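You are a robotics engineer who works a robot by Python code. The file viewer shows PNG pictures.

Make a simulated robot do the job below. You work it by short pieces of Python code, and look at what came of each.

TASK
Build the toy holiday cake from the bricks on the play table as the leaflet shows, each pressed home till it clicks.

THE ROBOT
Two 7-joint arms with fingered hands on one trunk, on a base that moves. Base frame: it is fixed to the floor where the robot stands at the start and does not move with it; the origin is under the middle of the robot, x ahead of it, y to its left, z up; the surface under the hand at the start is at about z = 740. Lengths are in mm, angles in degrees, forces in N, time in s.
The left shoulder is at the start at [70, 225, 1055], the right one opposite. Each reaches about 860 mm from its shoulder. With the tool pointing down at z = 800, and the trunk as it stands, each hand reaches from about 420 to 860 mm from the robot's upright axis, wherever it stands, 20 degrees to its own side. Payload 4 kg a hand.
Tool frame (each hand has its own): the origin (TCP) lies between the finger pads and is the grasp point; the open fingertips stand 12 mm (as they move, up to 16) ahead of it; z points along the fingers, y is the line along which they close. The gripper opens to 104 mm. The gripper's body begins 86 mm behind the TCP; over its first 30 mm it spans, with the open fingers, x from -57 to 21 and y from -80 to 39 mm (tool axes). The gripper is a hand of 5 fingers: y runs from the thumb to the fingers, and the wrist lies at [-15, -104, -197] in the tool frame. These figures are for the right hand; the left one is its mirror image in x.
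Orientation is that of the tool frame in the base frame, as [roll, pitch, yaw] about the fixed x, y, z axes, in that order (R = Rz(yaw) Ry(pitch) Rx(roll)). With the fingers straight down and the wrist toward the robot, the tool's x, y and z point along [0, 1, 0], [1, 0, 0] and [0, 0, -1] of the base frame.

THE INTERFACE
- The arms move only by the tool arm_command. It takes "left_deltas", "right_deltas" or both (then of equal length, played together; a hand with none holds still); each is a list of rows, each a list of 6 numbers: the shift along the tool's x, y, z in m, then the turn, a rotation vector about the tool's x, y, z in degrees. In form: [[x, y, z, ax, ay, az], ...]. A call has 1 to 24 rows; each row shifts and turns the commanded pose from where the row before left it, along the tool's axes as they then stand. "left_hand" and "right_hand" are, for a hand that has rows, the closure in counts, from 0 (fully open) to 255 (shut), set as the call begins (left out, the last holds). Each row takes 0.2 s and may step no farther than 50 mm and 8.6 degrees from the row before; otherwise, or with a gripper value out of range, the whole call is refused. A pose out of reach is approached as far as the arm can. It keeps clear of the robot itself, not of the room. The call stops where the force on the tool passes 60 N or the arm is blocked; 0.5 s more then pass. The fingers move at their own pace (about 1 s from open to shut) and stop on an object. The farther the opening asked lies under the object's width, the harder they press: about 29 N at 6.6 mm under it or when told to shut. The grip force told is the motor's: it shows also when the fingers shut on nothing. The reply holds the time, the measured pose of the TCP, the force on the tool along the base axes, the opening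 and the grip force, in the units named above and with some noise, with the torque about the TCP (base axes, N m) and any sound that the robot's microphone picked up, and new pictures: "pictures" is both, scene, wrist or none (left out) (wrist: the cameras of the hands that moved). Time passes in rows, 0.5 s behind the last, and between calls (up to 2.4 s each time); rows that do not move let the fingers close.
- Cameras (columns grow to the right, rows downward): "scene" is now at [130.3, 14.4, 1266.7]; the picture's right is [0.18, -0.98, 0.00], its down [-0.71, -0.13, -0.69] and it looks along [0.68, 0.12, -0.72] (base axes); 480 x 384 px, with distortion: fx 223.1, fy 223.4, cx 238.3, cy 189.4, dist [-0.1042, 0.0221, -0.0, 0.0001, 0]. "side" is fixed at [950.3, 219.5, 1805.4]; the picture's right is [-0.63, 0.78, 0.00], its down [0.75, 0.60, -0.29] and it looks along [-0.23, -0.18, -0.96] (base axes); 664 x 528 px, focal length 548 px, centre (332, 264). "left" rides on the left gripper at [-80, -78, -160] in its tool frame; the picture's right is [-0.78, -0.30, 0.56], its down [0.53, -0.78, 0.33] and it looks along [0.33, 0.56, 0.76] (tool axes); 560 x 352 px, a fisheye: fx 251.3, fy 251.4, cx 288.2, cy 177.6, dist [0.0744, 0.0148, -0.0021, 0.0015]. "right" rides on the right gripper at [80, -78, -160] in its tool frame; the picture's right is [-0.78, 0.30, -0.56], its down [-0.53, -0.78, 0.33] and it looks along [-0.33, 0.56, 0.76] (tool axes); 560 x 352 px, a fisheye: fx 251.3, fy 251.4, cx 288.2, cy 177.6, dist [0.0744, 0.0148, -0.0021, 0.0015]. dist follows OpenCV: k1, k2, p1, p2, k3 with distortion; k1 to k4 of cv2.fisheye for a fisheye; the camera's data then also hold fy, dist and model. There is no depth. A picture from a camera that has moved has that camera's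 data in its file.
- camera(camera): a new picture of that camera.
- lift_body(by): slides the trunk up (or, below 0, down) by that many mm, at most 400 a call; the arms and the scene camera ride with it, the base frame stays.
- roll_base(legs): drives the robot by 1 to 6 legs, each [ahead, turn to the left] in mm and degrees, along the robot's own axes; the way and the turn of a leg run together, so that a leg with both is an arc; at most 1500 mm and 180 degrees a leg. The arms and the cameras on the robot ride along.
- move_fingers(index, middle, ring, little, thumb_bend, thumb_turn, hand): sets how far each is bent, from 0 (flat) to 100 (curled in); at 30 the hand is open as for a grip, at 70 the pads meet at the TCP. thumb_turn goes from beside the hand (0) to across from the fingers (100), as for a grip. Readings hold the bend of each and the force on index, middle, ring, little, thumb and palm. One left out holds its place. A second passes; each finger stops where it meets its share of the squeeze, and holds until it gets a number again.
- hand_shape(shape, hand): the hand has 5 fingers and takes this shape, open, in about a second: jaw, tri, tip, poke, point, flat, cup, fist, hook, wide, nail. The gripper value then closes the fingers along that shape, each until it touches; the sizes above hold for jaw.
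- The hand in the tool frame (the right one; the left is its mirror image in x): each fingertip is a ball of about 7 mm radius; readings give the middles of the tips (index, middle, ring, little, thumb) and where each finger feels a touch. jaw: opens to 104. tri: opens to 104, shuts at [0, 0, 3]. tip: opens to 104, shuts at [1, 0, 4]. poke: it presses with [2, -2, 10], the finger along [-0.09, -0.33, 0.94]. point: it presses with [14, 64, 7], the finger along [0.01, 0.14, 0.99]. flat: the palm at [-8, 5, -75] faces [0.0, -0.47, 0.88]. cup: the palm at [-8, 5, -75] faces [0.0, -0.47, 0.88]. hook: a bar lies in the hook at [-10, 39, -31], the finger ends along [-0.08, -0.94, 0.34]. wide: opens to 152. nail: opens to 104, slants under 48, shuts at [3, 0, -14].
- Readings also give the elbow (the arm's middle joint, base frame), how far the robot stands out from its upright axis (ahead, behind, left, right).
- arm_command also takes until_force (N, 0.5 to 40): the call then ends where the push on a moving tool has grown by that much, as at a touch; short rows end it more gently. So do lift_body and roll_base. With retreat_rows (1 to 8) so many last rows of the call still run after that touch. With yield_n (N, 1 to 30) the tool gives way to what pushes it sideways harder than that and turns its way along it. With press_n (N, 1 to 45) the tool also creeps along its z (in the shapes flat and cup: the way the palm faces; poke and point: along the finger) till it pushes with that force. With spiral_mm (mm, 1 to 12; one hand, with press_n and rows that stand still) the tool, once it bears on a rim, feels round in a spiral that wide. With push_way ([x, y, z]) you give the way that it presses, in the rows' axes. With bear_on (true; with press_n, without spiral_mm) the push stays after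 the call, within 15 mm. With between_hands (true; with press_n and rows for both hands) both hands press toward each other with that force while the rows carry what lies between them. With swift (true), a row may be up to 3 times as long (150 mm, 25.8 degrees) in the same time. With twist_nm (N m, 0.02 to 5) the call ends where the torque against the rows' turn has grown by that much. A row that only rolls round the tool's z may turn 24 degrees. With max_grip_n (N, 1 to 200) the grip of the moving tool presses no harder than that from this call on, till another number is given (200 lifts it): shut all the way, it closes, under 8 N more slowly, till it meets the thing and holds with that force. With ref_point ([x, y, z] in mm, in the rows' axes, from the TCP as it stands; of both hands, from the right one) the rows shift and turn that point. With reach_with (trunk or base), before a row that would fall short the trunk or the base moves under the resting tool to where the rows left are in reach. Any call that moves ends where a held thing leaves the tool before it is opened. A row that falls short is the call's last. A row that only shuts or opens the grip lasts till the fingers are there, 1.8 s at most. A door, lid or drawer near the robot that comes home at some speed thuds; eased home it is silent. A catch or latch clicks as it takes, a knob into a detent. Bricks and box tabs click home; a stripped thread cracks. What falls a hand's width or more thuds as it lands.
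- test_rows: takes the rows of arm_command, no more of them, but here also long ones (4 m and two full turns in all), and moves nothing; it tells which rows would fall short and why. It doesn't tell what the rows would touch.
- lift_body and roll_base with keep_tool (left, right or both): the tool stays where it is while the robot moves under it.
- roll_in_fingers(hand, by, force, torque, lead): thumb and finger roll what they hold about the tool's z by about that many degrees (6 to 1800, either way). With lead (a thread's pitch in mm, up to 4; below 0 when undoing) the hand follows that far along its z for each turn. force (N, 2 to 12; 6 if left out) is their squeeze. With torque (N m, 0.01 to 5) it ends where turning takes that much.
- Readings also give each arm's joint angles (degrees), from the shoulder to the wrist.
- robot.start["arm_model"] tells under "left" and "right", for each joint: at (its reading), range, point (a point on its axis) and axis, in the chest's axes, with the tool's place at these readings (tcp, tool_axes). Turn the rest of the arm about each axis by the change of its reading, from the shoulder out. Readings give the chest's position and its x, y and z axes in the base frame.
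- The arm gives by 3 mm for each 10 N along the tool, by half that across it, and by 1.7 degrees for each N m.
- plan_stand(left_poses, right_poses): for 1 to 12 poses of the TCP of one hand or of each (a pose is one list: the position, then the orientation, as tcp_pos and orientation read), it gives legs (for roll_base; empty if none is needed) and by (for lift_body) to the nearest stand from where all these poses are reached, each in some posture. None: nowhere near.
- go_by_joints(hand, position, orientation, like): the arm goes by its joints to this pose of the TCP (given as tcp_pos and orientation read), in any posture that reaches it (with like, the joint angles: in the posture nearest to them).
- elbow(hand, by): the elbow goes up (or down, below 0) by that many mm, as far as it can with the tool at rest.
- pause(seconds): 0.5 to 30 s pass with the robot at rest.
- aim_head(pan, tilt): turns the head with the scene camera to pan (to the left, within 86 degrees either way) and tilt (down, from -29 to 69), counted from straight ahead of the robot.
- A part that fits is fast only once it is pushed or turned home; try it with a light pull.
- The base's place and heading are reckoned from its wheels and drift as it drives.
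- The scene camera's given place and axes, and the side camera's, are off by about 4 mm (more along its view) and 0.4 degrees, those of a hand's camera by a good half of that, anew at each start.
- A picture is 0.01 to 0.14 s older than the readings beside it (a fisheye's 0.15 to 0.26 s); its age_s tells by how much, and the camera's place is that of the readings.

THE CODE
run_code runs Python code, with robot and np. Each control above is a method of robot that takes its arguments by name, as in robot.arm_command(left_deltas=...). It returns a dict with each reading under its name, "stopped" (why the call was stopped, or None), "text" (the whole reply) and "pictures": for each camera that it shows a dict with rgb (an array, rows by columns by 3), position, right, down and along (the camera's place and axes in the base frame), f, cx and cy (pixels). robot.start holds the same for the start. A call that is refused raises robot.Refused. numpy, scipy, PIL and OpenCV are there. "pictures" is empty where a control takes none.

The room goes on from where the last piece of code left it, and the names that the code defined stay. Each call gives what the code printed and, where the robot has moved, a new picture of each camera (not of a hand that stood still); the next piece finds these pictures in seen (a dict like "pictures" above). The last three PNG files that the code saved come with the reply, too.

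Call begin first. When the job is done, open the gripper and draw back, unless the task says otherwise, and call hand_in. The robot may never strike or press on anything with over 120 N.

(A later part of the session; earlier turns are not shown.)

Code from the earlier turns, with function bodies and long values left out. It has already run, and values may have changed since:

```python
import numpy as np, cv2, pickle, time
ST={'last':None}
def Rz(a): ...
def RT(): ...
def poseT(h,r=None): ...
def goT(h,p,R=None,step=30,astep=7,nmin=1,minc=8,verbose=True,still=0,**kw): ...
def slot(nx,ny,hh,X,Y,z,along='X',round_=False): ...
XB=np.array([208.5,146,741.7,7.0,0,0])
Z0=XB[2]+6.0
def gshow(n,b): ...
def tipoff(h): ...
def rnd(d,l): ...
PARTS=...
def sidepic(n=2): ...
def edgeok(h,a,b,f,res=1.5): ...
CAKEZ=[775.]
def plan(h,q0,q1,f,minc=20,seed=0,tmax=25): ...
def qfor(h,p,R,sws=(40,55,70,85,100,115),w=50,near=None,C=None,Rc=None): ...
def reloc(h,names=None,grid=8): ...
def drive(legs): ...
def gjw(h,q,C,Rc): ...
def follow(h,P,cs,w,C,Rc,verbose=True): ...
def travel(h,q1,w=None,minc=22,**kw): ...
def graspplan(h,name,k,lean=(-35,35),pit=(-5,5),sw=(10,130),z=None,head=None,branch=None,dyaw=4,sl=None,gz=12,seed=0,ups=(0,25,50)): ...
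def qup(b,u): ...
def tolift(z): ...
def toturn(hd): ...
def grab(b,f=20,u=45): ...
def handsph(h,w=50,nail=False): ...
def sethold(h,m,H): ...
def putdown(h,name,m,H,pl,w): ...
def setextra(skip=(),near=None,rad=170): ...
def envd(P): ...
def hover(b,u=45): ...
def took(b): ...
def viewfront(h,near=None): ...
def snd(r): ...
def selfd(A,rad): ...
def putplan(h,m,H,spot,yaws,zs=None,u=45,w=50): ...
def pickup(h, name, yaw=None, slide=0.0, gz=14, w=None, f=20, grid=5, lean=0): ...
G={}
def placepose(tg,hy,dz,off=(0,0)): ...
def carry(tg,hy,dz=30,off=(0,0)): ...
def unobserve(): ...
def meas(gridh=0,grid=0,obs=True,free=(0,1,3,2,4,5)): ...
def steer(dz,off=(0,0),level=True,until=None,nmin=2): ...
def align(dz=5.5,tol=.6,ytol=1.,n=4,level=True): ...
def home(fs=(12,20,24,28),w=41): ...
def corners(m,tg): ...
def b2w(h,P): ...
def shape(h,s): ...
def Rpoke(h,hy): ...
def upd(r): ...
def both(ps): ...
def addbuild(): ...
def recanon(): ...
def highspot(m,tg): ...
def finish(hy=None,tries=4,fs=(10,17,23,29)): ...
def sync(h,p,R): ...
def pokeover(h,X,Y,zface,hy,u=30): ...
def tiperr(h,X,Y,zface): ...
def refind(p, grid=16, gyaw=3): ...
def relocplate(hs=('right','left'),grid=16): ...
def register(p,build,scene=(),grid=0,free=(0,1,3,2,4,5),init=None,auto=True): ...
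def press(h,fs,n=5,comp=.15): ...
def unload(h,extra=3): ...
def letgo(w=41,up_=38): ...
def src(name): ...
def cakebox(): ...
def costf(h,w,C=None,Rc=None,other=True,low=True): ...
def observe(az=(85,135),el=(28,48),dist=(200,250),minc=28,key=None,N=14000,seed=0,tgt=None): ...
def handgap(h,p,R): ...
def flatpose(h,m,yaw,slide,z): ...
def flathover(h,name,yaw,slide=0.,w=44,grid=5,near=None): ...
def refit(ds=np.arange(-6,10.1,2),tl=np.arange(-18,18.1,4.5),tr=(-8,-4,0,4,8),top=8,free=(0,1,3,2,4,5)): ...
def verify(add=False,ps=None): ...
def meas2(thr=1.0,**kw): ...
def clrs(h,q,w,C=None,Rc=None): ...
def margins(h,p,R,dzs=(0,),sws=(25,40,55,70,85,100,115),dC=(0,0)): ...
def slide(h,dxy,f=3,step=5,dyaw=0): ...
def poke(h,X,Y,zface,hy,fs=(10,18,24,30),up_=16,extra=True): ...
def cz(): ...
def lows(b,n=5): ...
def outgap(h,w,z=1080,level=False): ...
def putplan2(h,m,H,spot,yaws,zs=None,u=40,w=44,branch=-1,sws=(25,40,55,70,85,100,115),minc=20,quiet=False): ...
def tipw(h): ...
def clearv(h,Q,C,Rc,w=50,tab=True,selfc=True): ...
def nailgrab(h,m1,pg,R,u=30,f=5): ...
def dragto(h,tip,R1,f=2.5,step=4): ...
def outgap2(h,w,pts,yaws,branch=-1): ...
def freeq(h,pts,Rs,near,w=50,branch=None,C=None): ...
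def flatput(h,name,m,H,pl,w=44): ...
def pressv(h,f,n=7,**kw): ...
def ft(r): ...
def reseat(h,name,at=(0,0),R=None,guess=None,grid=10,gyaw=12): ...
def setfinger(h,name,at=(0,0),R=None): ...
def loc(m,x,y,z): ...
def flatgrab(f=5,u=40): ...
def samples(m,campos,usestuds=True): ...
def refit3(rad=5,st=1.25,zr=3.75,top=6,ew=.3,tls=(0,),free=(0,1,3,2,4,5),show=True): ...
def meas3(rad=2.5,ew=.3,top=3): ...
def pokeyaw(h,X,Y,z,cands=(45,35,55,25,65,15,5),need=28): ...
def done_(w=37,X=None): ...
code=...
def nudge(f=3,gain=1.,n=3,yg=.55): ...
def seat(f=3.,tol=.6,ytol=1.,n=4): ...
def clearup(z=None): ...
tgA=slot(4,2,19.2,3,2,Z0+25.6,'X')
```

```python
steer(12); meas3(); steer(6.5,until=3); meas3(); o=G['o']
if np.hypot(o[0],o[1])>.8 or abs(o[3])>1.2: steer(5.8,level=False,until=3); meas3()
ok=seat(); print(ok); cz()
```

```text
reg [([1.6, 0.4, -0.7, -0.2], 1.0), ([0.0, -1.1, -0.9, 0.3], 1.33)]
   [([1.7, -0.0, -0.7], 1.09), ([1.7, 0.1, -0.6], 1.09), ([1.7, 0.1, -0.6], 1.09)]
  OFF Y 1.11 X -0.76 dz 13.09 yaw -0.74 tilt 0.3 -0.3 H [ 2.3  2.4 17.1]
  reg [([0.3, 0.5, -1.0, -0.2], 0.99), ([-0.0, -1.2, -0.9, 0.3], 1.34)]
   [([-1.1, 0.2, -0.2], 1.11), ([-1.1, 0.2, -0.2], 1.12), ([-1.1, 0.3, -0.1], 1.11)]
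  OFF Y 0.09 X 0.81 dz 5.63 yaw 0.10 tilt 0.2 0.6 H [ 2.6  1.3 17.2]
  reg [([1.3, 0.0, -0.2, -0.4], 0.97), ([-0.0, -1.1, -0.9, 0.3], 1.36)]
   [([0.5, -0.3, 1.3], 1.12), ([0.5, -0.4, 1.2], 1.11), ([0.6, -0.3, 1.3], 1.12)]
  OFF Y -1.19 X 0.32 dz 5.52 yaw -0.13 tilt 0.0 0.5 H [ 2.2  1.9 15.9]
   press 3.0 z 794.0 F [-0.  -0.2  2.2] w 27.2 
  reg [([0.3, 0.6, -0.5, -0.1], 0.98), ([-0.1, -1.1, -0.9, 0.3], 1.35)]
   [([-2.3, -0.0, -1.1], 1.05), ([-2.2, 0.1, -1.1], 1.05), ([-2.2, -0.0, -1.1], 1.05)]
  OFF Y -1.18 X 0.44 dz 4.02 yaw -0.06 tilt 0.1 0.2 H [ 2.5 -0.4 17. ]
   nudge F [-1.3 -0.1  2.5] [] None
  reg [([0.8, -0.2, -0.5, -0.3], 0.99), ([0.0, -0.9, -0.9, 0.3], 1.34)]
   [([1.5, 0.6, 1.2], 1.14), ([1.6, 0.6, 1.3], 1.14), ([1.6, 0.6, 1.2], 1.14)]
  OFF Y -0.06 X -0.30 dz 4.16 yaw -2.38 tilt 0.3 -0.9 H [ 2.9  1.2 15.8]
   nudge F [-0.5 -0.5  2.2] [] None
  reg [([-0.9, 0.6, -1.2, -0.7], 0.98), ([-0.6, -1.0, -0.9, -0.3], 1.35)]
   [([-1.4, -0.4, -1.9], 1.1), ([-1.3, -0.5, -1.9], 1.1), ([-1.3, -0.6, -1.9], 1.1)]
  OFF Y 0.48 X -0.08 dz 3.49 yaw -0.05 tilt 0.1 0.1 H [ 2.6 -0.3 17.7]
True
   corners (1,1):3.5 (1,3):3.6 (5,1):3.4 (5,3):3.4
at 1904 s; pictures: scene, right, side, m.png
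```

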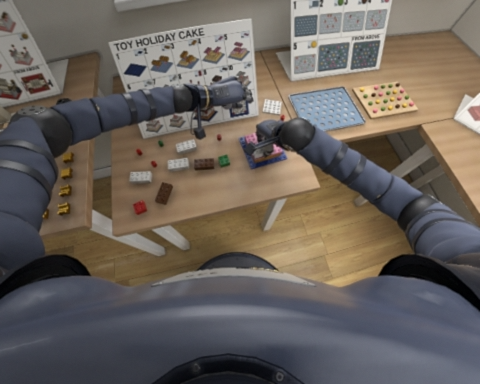

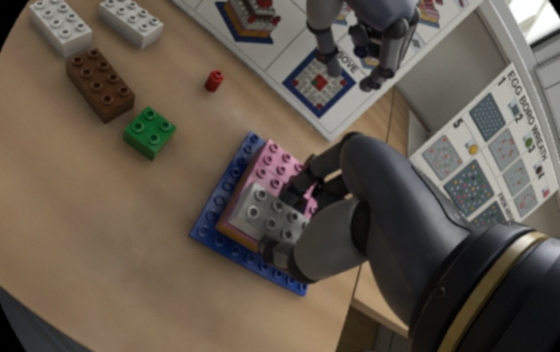

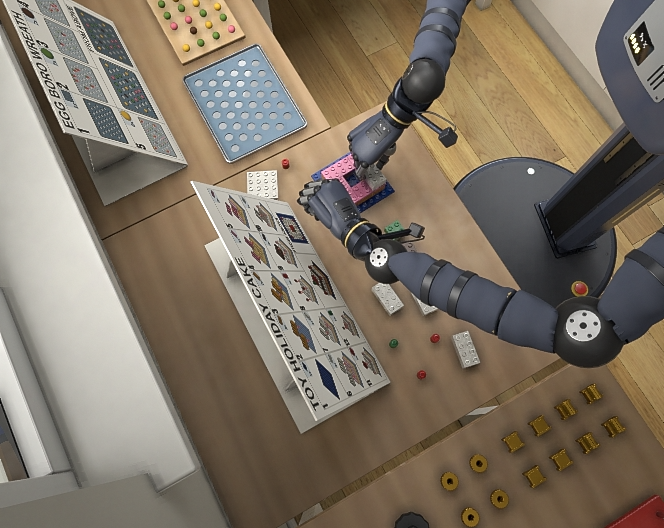

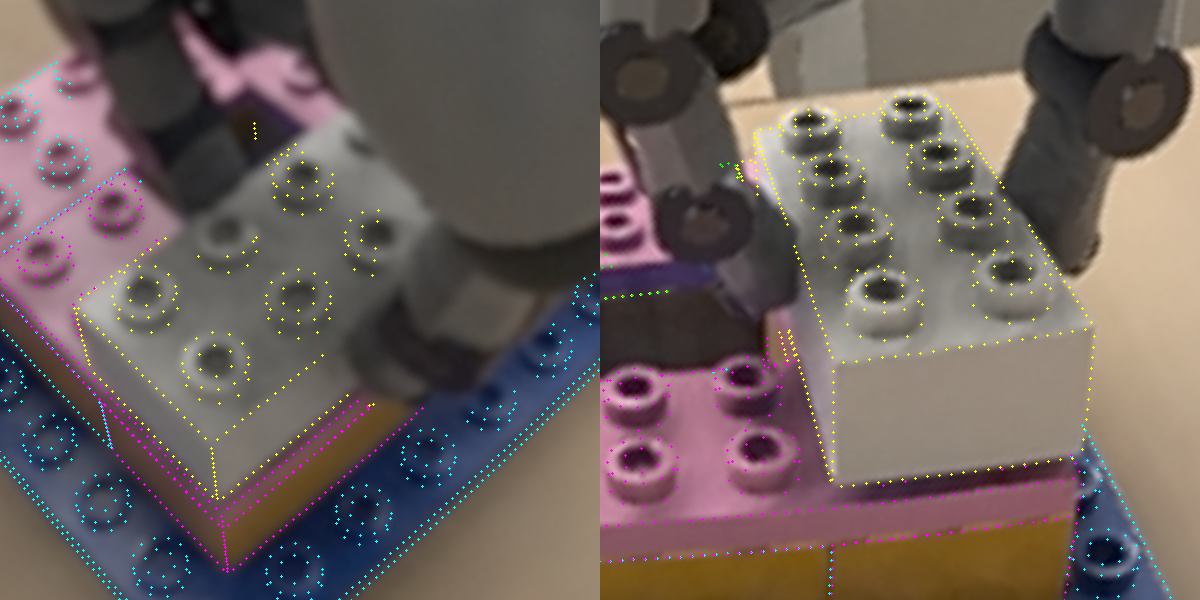

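```python
press('right',[8]); ck=done_(42)
```

```text
press 8 z 792.8 F [-1.5 -0.7  6.6] w 27.3 
   open F [-0.1 -0.  -1.4]
  FINAL Y 0.34 X 0.09 dz 3.43 yaw 0.16 tilt -0.1 0.5 s [0.76, 1.14, 1.14] reg [[-0.5, 0.7, -1.1, -0.7, -0.1, 0.4], [-0.6, -1.6, -0.9, -0.2, 0.4, -0.1]]
   corners (5,3):3.7 (5,1):3.7 (1,3):3.2 (1,1):3.1
  poke yaw 45
  poke at 3.0 2.0 corners [3.7 3.7 3.2 3.1]
   press 4 z 803.8 F [ 0.2 -0.6  1.3] w 0.0 
   press 10 z 803.4 F [-1.5 -0.8  8.6] w 0.0 
   press 17 z 799.9 F [-1.4 -1.7 16.2] w 0.0 
   press 23 z 800.8 F [-2.2 -0.9 22.2] w 0.0 
   >>> heard: click at 1924.0
   press 29 z 799.1 F [-2.9 -1.7 27.6] w 0.0 
   tip at [-1.6  0.3  1.4]
  FINAL Y 0.47 X -0.43 dz 0.25 yaw -0.07 tilt -0.1 -0.3 s [1.15, 1.15, 1.14] reg [[2.0, 3.0, -1.3, -0.9, -0.1, 0.3], [0.4, 1.4, -0.9, -0.8, 0.4, -0.1]]
   corners (5,3):0.1 (5,1):0.0 (1,3):0.5 (1,1):0.4
CLICK True
at 1928 s; pictures: scene, right, side, m.png
```

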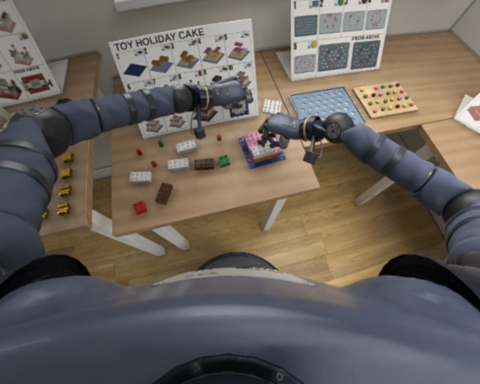

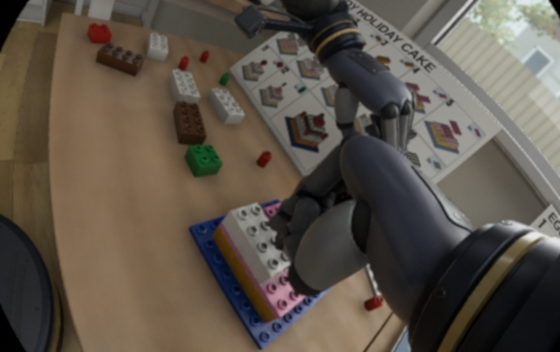

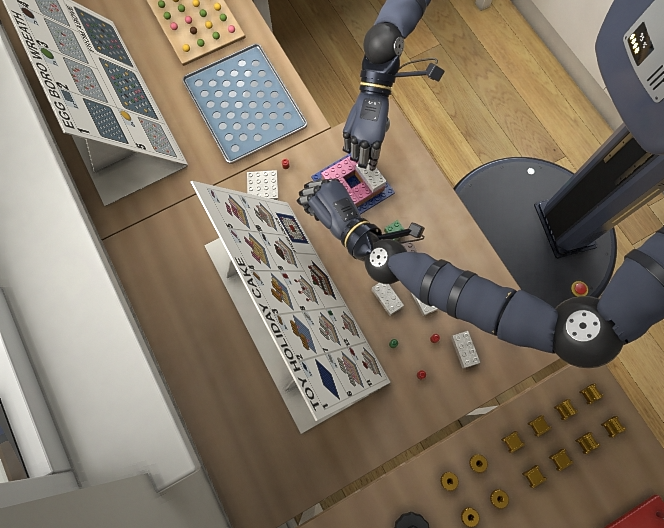

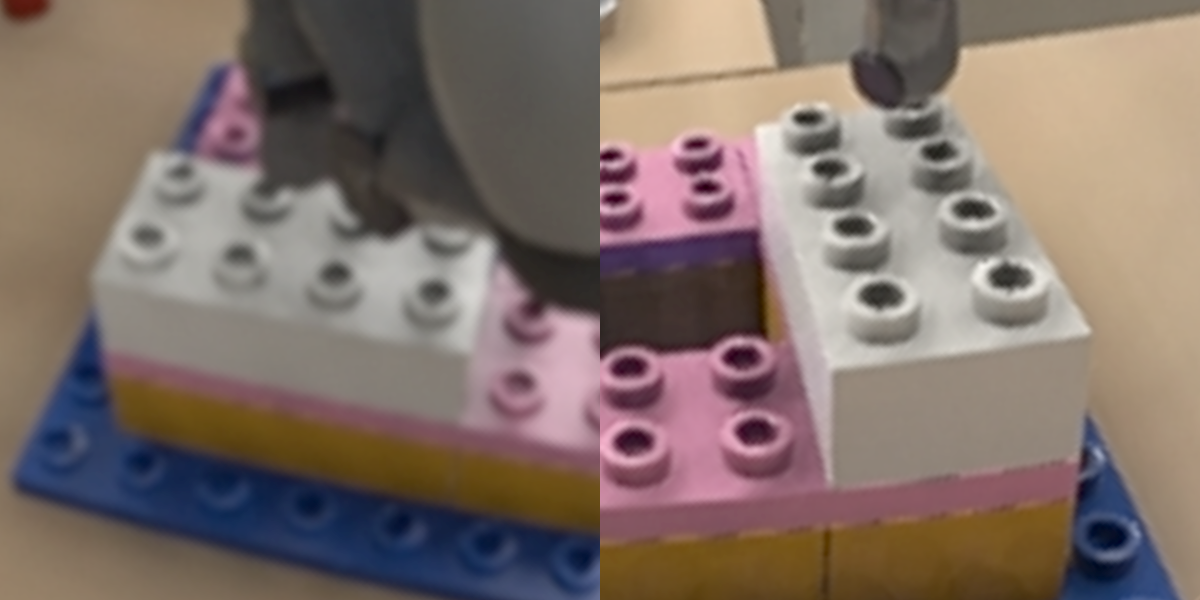

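```python
clearup()
print(CAKEZ, np.round(XB,1), {k:np.round(v['x'],1).tolist() for k,v in PARTS.items()})
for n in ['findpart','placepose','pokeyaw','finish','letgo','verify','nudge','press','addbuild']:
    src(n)
```

```text
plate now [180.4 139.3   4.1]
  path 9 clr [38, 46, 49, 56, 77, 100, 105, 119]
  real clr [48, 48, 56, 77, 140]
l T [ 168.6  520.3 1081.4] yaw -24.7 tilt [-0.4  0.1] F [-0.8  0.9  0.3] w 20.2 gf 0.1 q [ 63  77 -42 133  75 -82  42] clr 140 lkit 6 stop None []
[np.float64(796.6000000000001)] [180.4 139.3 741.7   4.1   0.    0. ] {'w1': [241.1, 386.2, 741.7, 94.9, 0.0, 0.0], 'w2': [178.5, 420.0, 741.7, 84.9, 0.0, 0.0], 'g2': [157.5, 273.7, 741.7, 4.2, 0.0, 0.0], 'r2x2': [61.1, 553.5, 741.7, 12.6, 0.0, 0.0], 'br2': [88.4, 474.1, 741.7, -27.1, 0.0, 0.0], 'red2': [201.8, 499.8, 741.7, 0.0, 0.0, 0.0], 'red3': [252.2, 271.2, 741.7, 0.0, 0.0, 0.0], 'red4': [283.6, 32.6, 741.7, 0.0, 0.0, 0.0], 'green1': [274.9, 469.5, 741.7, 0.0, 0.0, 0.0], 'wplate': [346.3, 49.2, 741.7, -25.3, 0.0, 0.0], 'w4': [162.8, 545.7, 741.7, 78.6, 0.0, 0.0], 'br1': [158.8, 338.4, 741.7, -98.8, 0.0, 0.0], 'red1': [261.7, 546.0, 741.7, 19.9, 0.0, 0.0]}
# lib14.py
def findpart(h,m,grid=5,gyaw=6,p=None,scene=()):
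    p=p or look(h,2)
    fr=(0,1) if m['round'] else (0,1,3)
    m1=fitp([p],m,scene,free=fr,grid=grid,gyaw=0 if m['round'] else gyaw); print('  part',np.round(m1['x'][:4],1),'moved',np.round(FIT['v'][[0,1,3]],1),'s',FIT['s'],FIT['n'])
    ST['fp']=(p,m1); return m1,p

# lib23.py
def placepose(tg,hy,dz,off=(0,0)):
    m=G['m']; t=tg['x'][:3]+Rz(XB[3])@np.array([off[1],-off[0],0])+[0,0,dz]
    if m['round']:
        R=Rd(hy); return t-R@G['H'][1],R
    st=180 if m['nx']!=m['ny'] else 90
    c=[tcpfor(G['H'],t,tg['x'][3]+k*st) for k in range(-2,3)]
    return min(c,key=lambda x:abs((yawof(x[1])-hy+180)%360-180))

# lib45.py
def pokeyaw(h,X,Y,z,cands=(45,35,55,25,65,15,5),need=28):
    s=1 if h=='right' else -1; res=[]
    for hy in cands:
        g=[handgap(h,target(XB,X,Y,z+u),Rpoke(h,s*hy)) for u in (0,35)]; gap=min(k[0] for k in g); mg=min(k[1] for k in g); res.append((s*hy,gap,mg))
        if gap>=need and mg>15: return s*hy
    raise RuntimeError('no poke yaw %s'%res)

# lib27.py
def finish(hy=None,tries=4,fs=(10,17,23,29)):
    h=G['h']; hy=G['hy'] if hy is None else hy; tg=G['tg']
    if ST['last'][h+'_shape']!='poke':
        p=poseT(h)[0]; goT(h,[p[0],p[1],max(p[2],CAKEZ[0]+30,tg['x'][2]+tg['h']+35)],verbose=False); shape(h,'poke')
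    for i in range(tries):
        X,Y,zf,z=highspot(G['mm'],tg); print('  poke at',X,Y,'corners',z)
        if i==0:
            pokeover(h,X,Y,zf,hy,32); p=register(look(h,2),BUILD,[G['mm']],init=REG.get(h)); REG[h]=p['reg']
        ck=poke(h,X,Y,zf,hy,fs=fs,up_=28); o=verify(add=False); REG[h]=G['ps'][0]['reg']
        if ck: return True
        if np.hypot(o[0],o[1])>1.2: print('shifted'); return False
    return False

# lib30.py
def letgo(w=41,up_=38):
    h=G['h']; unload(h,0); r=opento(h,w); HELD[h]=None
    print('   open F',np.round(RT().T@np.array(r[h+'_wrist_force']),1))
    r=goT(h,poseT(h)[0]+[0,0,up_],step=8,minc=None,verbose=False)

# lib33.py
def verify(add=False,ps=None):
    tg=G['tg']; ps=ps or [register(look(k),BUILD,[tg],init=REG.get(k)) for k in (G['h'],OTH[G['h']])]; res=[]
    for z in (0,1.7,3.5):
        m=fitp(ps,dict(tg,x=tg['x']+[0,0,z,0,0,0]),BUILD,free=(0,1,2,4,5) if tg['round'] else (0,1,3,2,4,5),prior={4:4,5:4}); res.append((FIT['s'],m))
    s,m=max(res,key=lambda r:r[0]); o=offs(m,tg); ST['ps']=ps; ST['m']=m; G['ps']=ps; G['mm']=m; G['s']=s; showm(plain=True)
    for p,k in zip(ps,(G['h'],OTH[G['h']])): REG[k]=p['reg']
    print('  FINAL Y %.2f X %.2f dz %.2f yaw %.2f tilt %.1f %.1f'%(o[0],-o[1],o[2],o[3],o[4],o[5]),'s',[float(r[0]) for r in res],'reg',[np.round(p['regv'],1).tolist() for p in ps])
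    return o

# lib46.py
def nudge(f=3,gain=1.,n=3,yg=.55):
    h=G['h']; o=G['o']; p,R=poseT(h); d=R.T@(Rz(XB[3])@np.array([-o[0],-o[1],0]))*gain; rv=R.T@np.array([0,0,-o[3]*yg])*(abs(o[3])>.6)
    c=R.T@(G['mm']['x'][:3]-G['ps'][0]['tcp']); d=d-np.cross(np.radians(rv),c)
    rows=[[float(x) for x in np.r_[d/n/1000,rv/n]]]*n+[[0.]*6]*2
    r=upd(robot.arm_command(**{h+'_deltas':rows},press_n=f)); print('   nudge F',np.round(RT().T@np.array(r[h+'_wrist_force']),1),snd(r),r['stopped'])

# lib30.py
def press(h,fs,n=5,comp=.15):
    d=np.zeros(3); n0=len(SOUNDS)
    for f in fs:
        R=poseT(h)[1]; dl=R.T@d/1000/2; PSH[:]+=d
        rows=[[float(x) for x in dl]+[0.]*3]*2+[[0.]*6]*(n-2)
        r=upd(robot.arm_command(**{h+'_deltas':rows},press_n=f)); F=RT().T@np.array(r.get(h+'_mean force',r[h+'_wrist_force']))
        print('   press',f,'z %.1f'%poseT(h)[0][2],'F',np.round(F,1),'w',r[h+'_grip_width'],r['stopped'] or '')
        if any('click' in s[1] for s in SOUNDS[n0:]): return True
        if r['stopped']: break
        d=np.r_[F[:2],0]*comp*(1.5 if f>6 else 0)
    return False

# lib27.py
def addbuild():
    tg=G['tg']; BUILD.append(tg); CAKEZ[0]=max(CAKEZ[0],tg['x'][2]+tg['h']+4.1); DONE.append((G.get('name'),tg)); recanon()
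at 1936 s; pictures: scene, right, left, side
```

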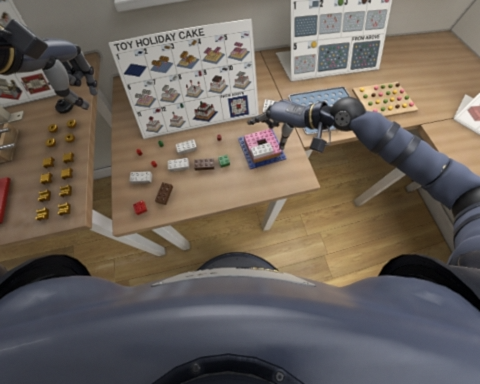

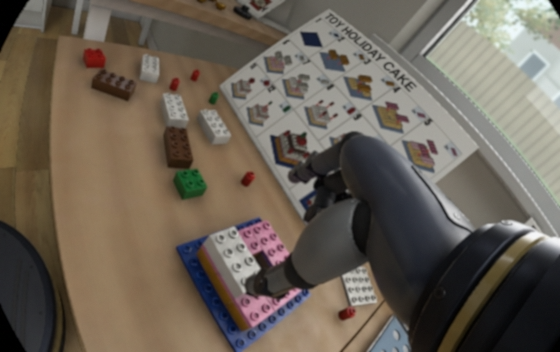

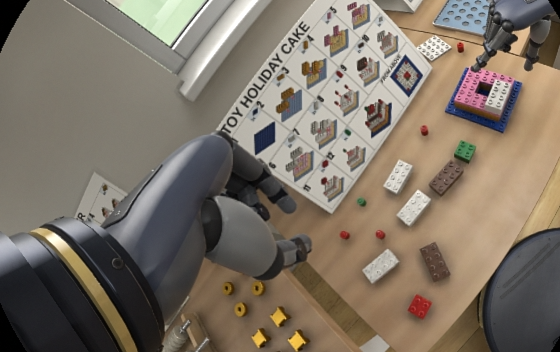

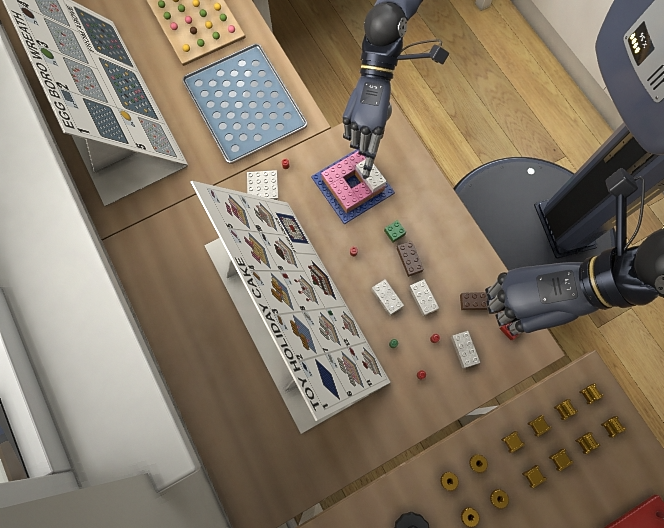

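```python
pickup('right','w1',yaw=5,slide=0,gz=14,w=44,f=20)
print(np.round(G['H'][1],1))
```

```text
path 16 clr [50, 59, 67, 73, 77, 75, 70, 64, 58, 52, 41, 37, 44, 44, 33]
  real clr [61, 68, 72, 74, 70, 64, 58, 52, 41, 43, 44, 48, 33]
r T [240.1 385.6 801.2] yaw 4.9 tilt [ 0.1 -0.3] F [-0.5 -0.6 -0.4] w 42.0 gf 0.1 q [ 58  -6 -84  70  24 -68  63] clr 55 leaf 56 stop None []
  part [242.  386.7 741.7  94. ] moved [ 0.8  0.5 -0.9] s 0.96 [359]
  grasp clr (24.9, 'parts', 48)
r T [240.4 384.8 758.7] yaw 3.9 tilt [ 0.3 -0.1] F [ 0.1 -0.   0. ] w 26.4 gf 20.1 q [ 57  -7 -89  64  24 -62  66] clr 39 parts 48 stop None []
  tips [[4.0, 17.8, 4.1], [-0.3, -22.6, 2.0]] [19.3, 0.0, 0.0, 0.0, 19.3, 0.1]
  part [239.2 389.3 780.4  93.8] moved [-2.2  2.6 -0.8] s 0.66 [238]
[ 4.5 -0.3 17. ]
at 1955 s; pictures: scene, right, side, p.png, h.png
```

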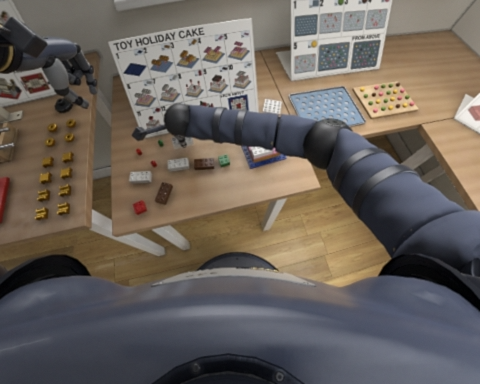

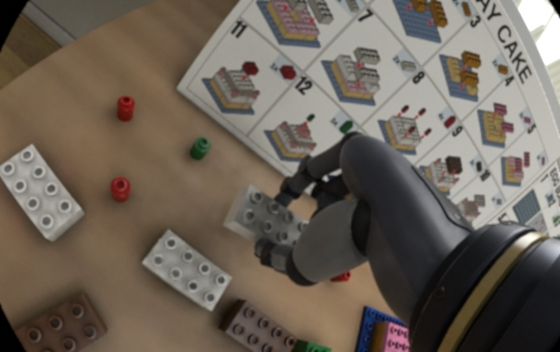

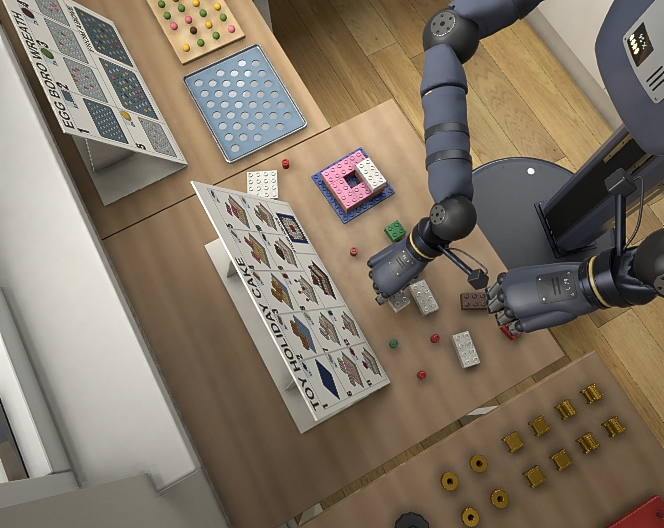

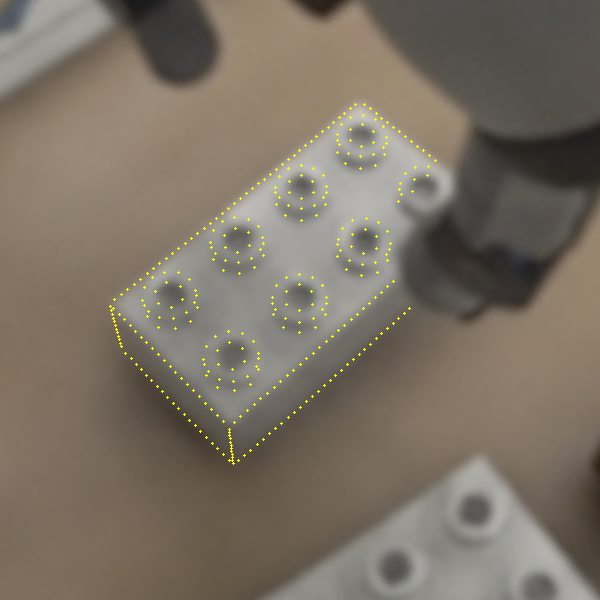

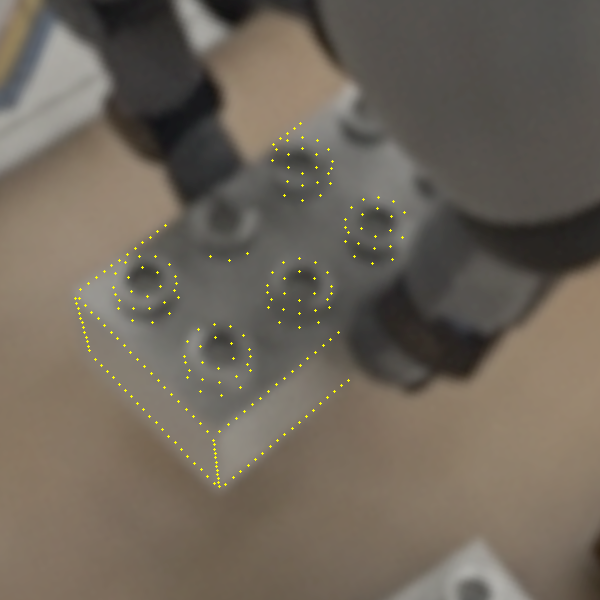

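```python
tg=slot(4,2,19.2,5,6,Z0+25.6,'X'); carry(tg,6,dz=28)
observe(az=(70,135),el=(22,45),N=30000)
meas(grid=2.5); refit3(top=4); cz()
```

```text
path 6 clr [33, 62, 43, 43, 36]
  real clr [60, 69, 42, 47, 35]
r T [214.6 120.6 851.3] yaw 5.0 tilt [0.2 0.2] F [ 0.5  0.1 -0.1] w 21.5 gf 20.2 q [ 44  29 -53  99  32 -72  33] clr 112 leaf 56 stop None []
r T [212.3 121.3 818.4] yaw 4.8 tilt [ 0.4 -0.4] F [-0.3 -0.7 -0.8] w 21.7 gf 19.8 q [ 41  28 -54  96  29 -68  33] clr 96 leaf 56 stop None []
  obs c 43 [ 38.  28. -66.  94. -12. -34.  38.] [286. 230. 834.] az/el [124.  34.] 204 los 1.00
  path 8 clr [107, 81, 64, 60, 58, 49, 36]
  real clr [81, 63, 61, 58, 49, 36]
l T [285.6 230.2 833.7] yaw -64.0 tilt [-32.4  24.7] F [-0.6 -0.6 -0.9] w 20.2 gf 0.0 q [ 36  28 -63  94 -12 -34  34] clr 37 lstuff 6 stop None []
  reg [([0.2, 0.7, -1.1, -0.2, 0.0, 0.0], np.float64(1.12), 2173), ([1.7, -0.4, 0.3, 0.1, 0.2, -0.2], np.float64(1.34), 1986)] held [ 0.6 -3.7 -0.9  0.3  0.6  0.8] 1.03 [226, 322]
  OFF Y -1.54 X 3.88 dz 27.71 yaw 0.51 tilt 0.8 -0.4
   [([-0.3, 0.3, 0.0], 1.02), ([-0.3, 0.2, -0.0], 1.01), ([0.2, 0.1, -0.1], 1.02), ([3.4, -4.3, -1.9], 0.83)]
  OFF Y -1.82 X 3.57 dz 27.73 yaw 0.22 tilt 1.1 -0.9 H [ 1.3 -0.5 17.8]
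   corners (7,7):26.9 (7,5):27.5 (3,7):27.9 (3,5):28.5
at 1970 s; pictures: scene, right, left, side, m.png
```

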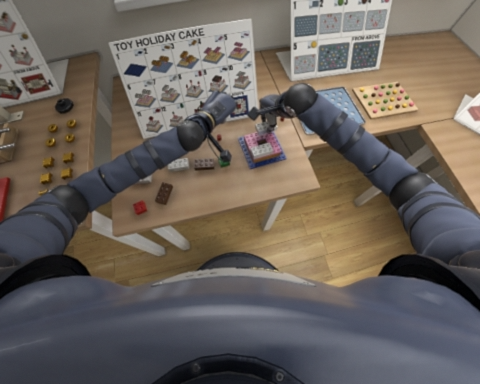

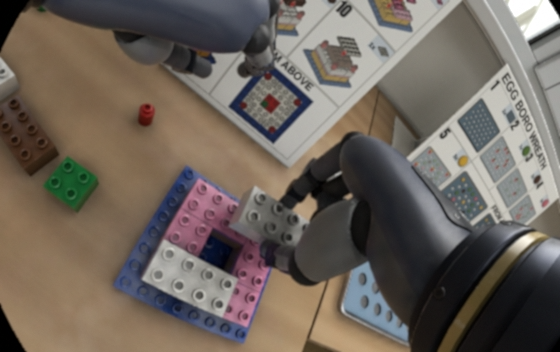

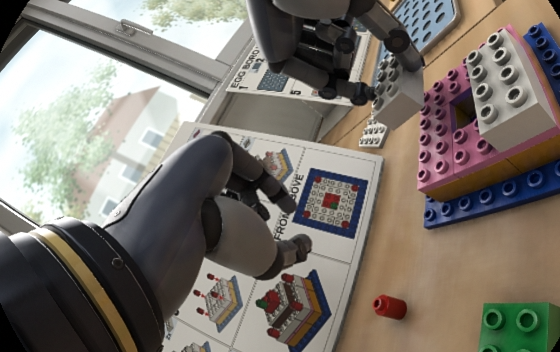

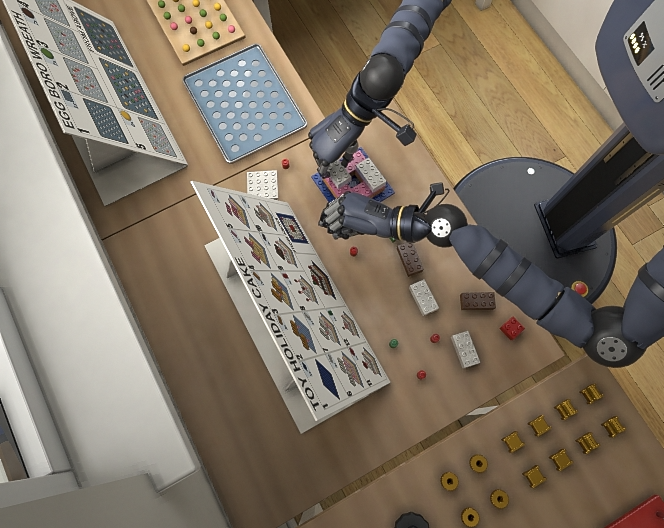

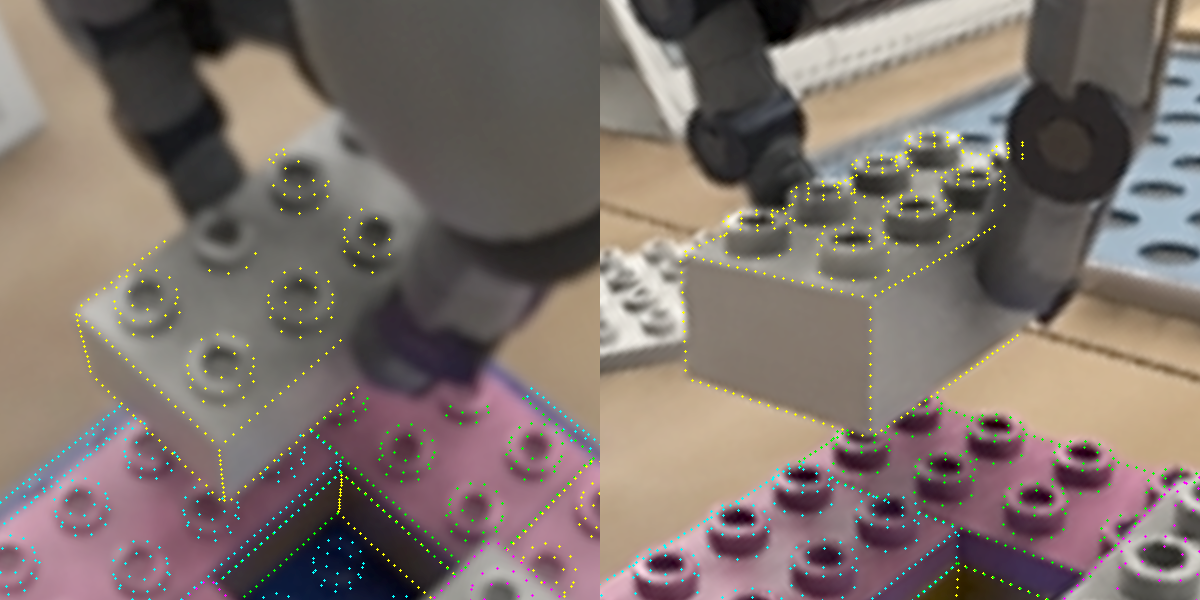

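```python
steer(12); meas3(); steer(6.5,until=3); meas3()
ok=seat(); print('seat',ok); cz()
```

```text
reg [([-0.3, 0.7, -1.1, -0.3], 1.07), ([1.6, -0.6, 0.3, 0.1], 1.32)]
   [([0.2, -0.3, 0.8], 1.08), ([0.2, -0.3, 0.9], 1.09), ([0.2, -0.3, 0.9], 1.09)]
  OFF Y 0.62 X -0.06 dz 13.38 yaw 0.27 tilt -0.4 0.2 H [ 1.  -0.4 17. ]
  reg [([-1.1, 0.4, -0.8, -0.3], 1.07), ([1.7, -0.6, 0.3, 0.1], 1.33)]
   [([-2.9, 0.6, -0.6], 1.14), ([-2.8, 0.4, -0.7], 1.13), ([-2.9, 0.6, -0.6], 1.14)]
  OFF Y -0.58 X -1.17 dz 6.80 yaw 0.10 tilt 0.4 -0.2 H [ 1.9 -3.3 17.5]
   press 3.0 z 792.9 F [-0.1 -0.3  1.4] w 21.8 
  reg [([-1.1, 1.0, -0.6, -0.0], 1.08), ([1.2, 0.0, 0.3, 0.4], 1.35)]
   [([2.9, -0.7, 0.8], 1.11), ([3.0, -0.6, 0.7], 1.11), ([3.0, -0.7, 0.8], 1.11)]
  OFF Y -0.09 X -0.05 dz 3.66 yaw -0.20 tilt 0.1 0.3 H [ 1.  -0.4 16.8]
seat True
   corners (7,7):3.8 (7,5):3.9 (3,7):3.5 (3,5):3.5
at 1977 s; pictures: scene, right, side, m.png
```

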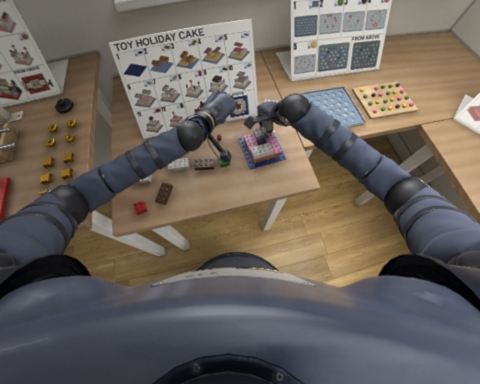

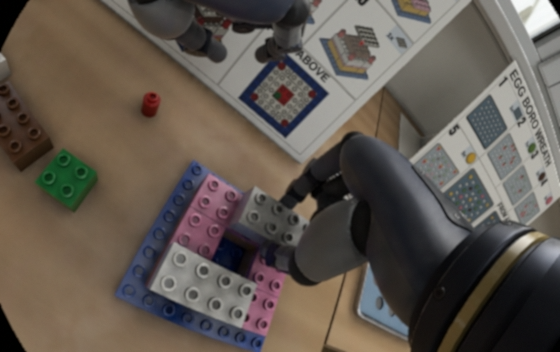

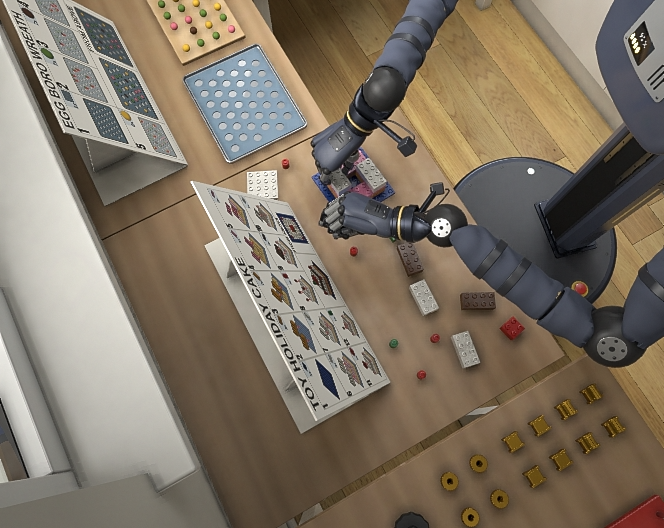

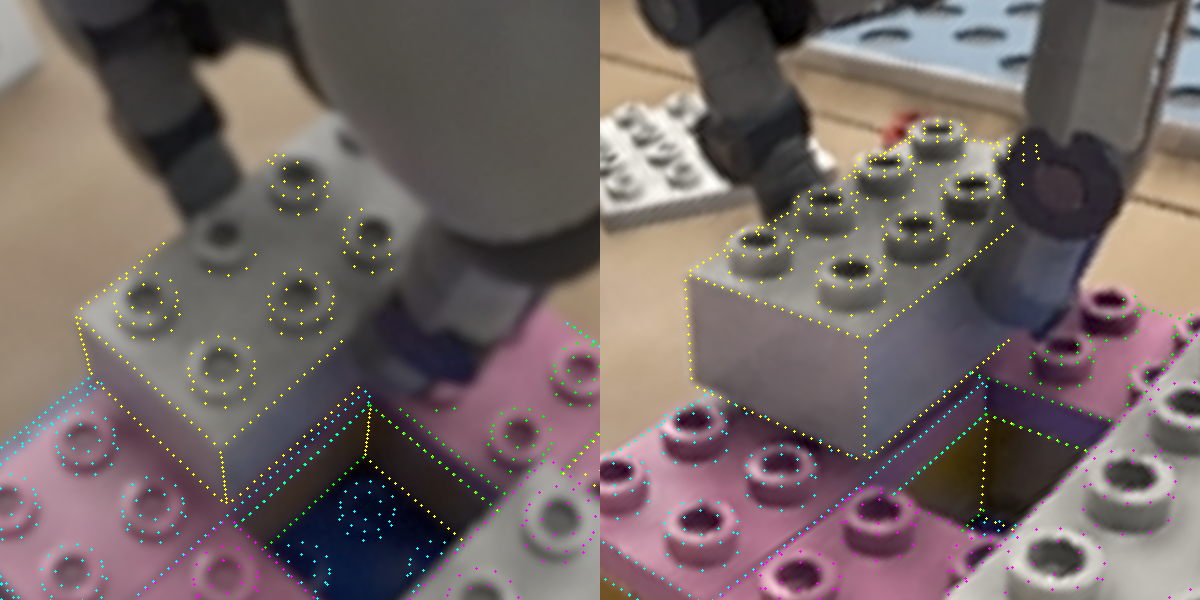

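```python
press('right',[8]); ck=done_(41)
```

```text
press 8 z 791.7 F [-1.1 -1.   6.6] w 21.8 
   open F [-0.  -0.2 -0.7]
  FINAL Y 0.05 X -0.28 dz 3.49 yaw 0.32 tilt -0.3 0.1 s [0.85, 1.25, 1.25] reg [[0.7, 1.0, -0.5, 0.1, 0.2, 0.2], [1.3, 0.2, 0.4, 0.5, 0.3, -0.4]]
   corners (7,7):3.6 (7,5):3.4 (3,7):3.6 (3,5):3.4
  poke yaw 45
  poke at 5.0 6.0 corners [3.6 3.4 3.6 3.4]
   press 4 z 802.5 F [0.2 0.4 2.1] w 0.1 
   press 10 z 802.3 F [-1.1 -0.1  8.1] w 0.1 
   press 17 z 801.5 F [-1.4 -0.9 15.8] w 0.1 
   press 23 z 801.0 F [-1.1 -1.9 22.5] w 0.1 
   press 29 z 800.2 F [-1.5 -1.9 28.5] w 0.1 
   tip at [ 0.7 -0.2  2.1]
   (wide search right: 0.63 -> 1.09)
   (wide search left: 0.39 -> 1.45)
  FINAL Y 0.02 X -0.04 dz 1.66 yaw 0.08 tilt 5.3 -0.1 s [1.17, 1.17, 1.17] reg [[-11.8, -4.6, -0.1, -1.5, 0.2, 0.3], [-10.4, -6.9, 0.1, -1.4, 0.3, -0.4]]
  poke at 4.5 5.5 corners [0.1 3.  0.3 3.2]
   press 4 z 805.5 F [-0.1 -0.1  2.1] w 0.1 
   press 10 z 805.2 F [-0.9 -0.8  7.9] w 0.1 
   press 17 z 803.5 F [-2.5 -0.7 14.6] w 0.1 
   press 23 z 803.2 F [-3.6 -1.  22.7] w 0.1 
   >>> heard: click at 2009.1
   press 29 z 800.7 F [-4.7 -1.5 28.2] w 0.1 
   tip at [ 1.4  1.9 -0.1]
  FINAL Y 0.07 X -0.31 dz 0.24 yaw 0.22 tilt -0.5 -0.0 s [1.23, 1.23, 1.23] reg [[-8.0, -3.3, -0.7, -1.4, 0.2, 0.3], [-7.5, -5.0, 0.1, -1.3, 0.4, -0.4]]
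   corners (7,7):0.4 (7,5):0.1 (3,7):0.4 (3,5):0.1
CLICK True
at 2013 s; pictures: scene, right, side, m.png
```

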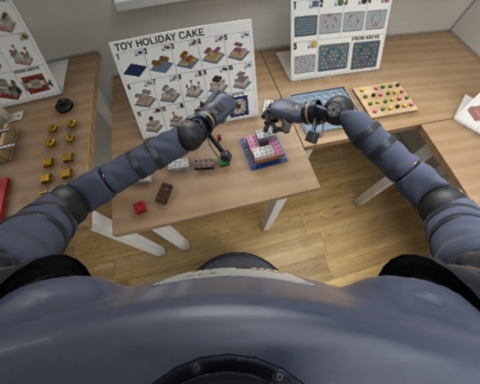

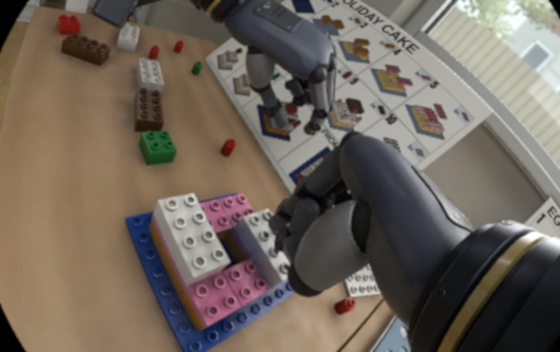

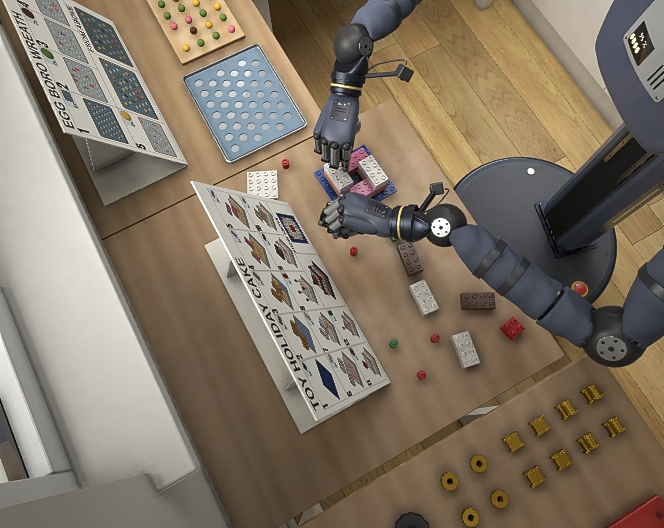

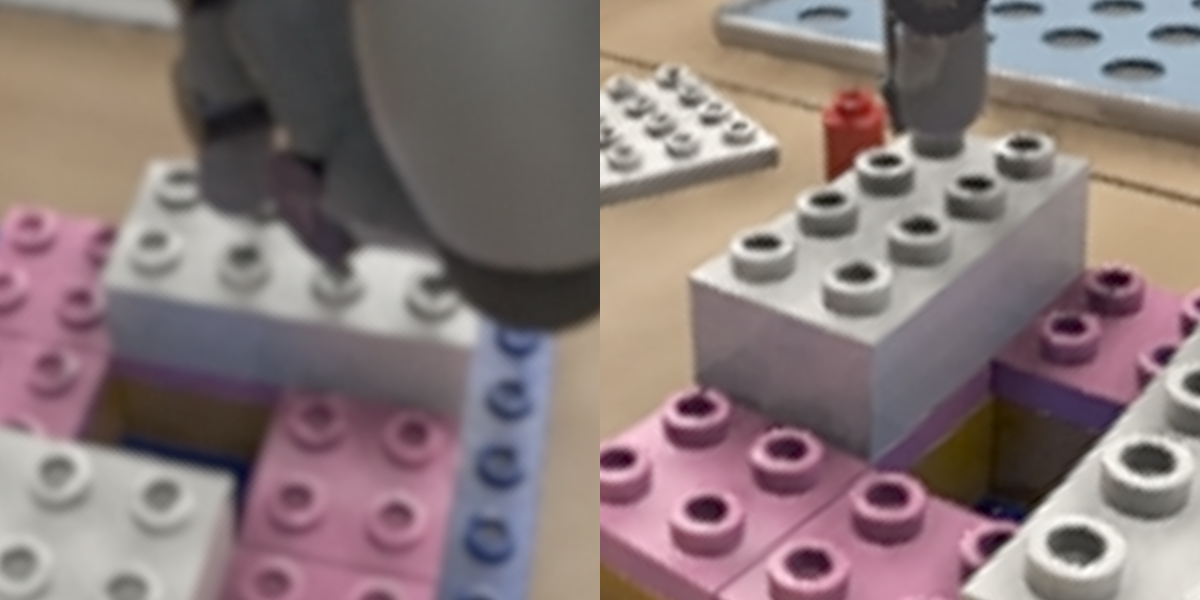

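```python
clearup()
pickup('right','w2',yaw=-5,slide=-13,gz=14,w=44,f=20)
print(np.round(G['H'][1],1))
```

```text
plate now [172.6 135.2   2.7]
  path 9 clr [24, 51, 56, 60, 60, 70, 89, 113]
  real clr [49, 57, 65, 59, 68, 84, 137]
l T [ 170.   521.1 1079.8] yaw -24.7 tilt [-0.1  0.1] F [ 0.2 -0.8  0.3] w 20.2 gf 0.0 q [ 62  77 -41 133  75 -82  42] clr 137 lkit 6 stop None []
  path 15 clr [51, 60, 68, 72, 70, 65, 57, 50, 45, 43, 40, 48, 47, 33]
  real clr [60, 68, 71, 73, 70, 64, 57, 50, 45, 43, 54, 48, 48, 32]
r T [177.9 407.6 799.9] yaw -5.2 tilt [-0.2 -0.2] F [ 0.   0.2 -0.1] w 39.8 gf 0.2 q [ 49  -8 -82  80  12 -84  74] clr 108 table 58 stop None []
  part [179.9 421.2 741.7  84.6] moved [ 1.5  1.3 -0.3] s 1.01 [385]
  grasp clr (65.8, 'table', 58)
r T [179.8 408.7 758.2] yaw -5.5 tilt [0.  0.2] F [ 0.1 -0.1  0.1] w 21.1 gf 20.1 q [ 48  -8 -86  74  12 -78  78] clr 65 table 58 stop None []
  tips [[-0.6, 19.2, 4.1], [2.1, -20.9, 2.3]] [19.7, 0.1, 0.0, 0.0, 19.7, 0.0]
  part [182.2 424.1 782.7  77.6] moved [ 2.7  1.4 -7. ] s 0.71 [280]
[14.1  1.4 16.5]
at 2041 s; pictures: scene, right, left, side, p.png, h.png
```

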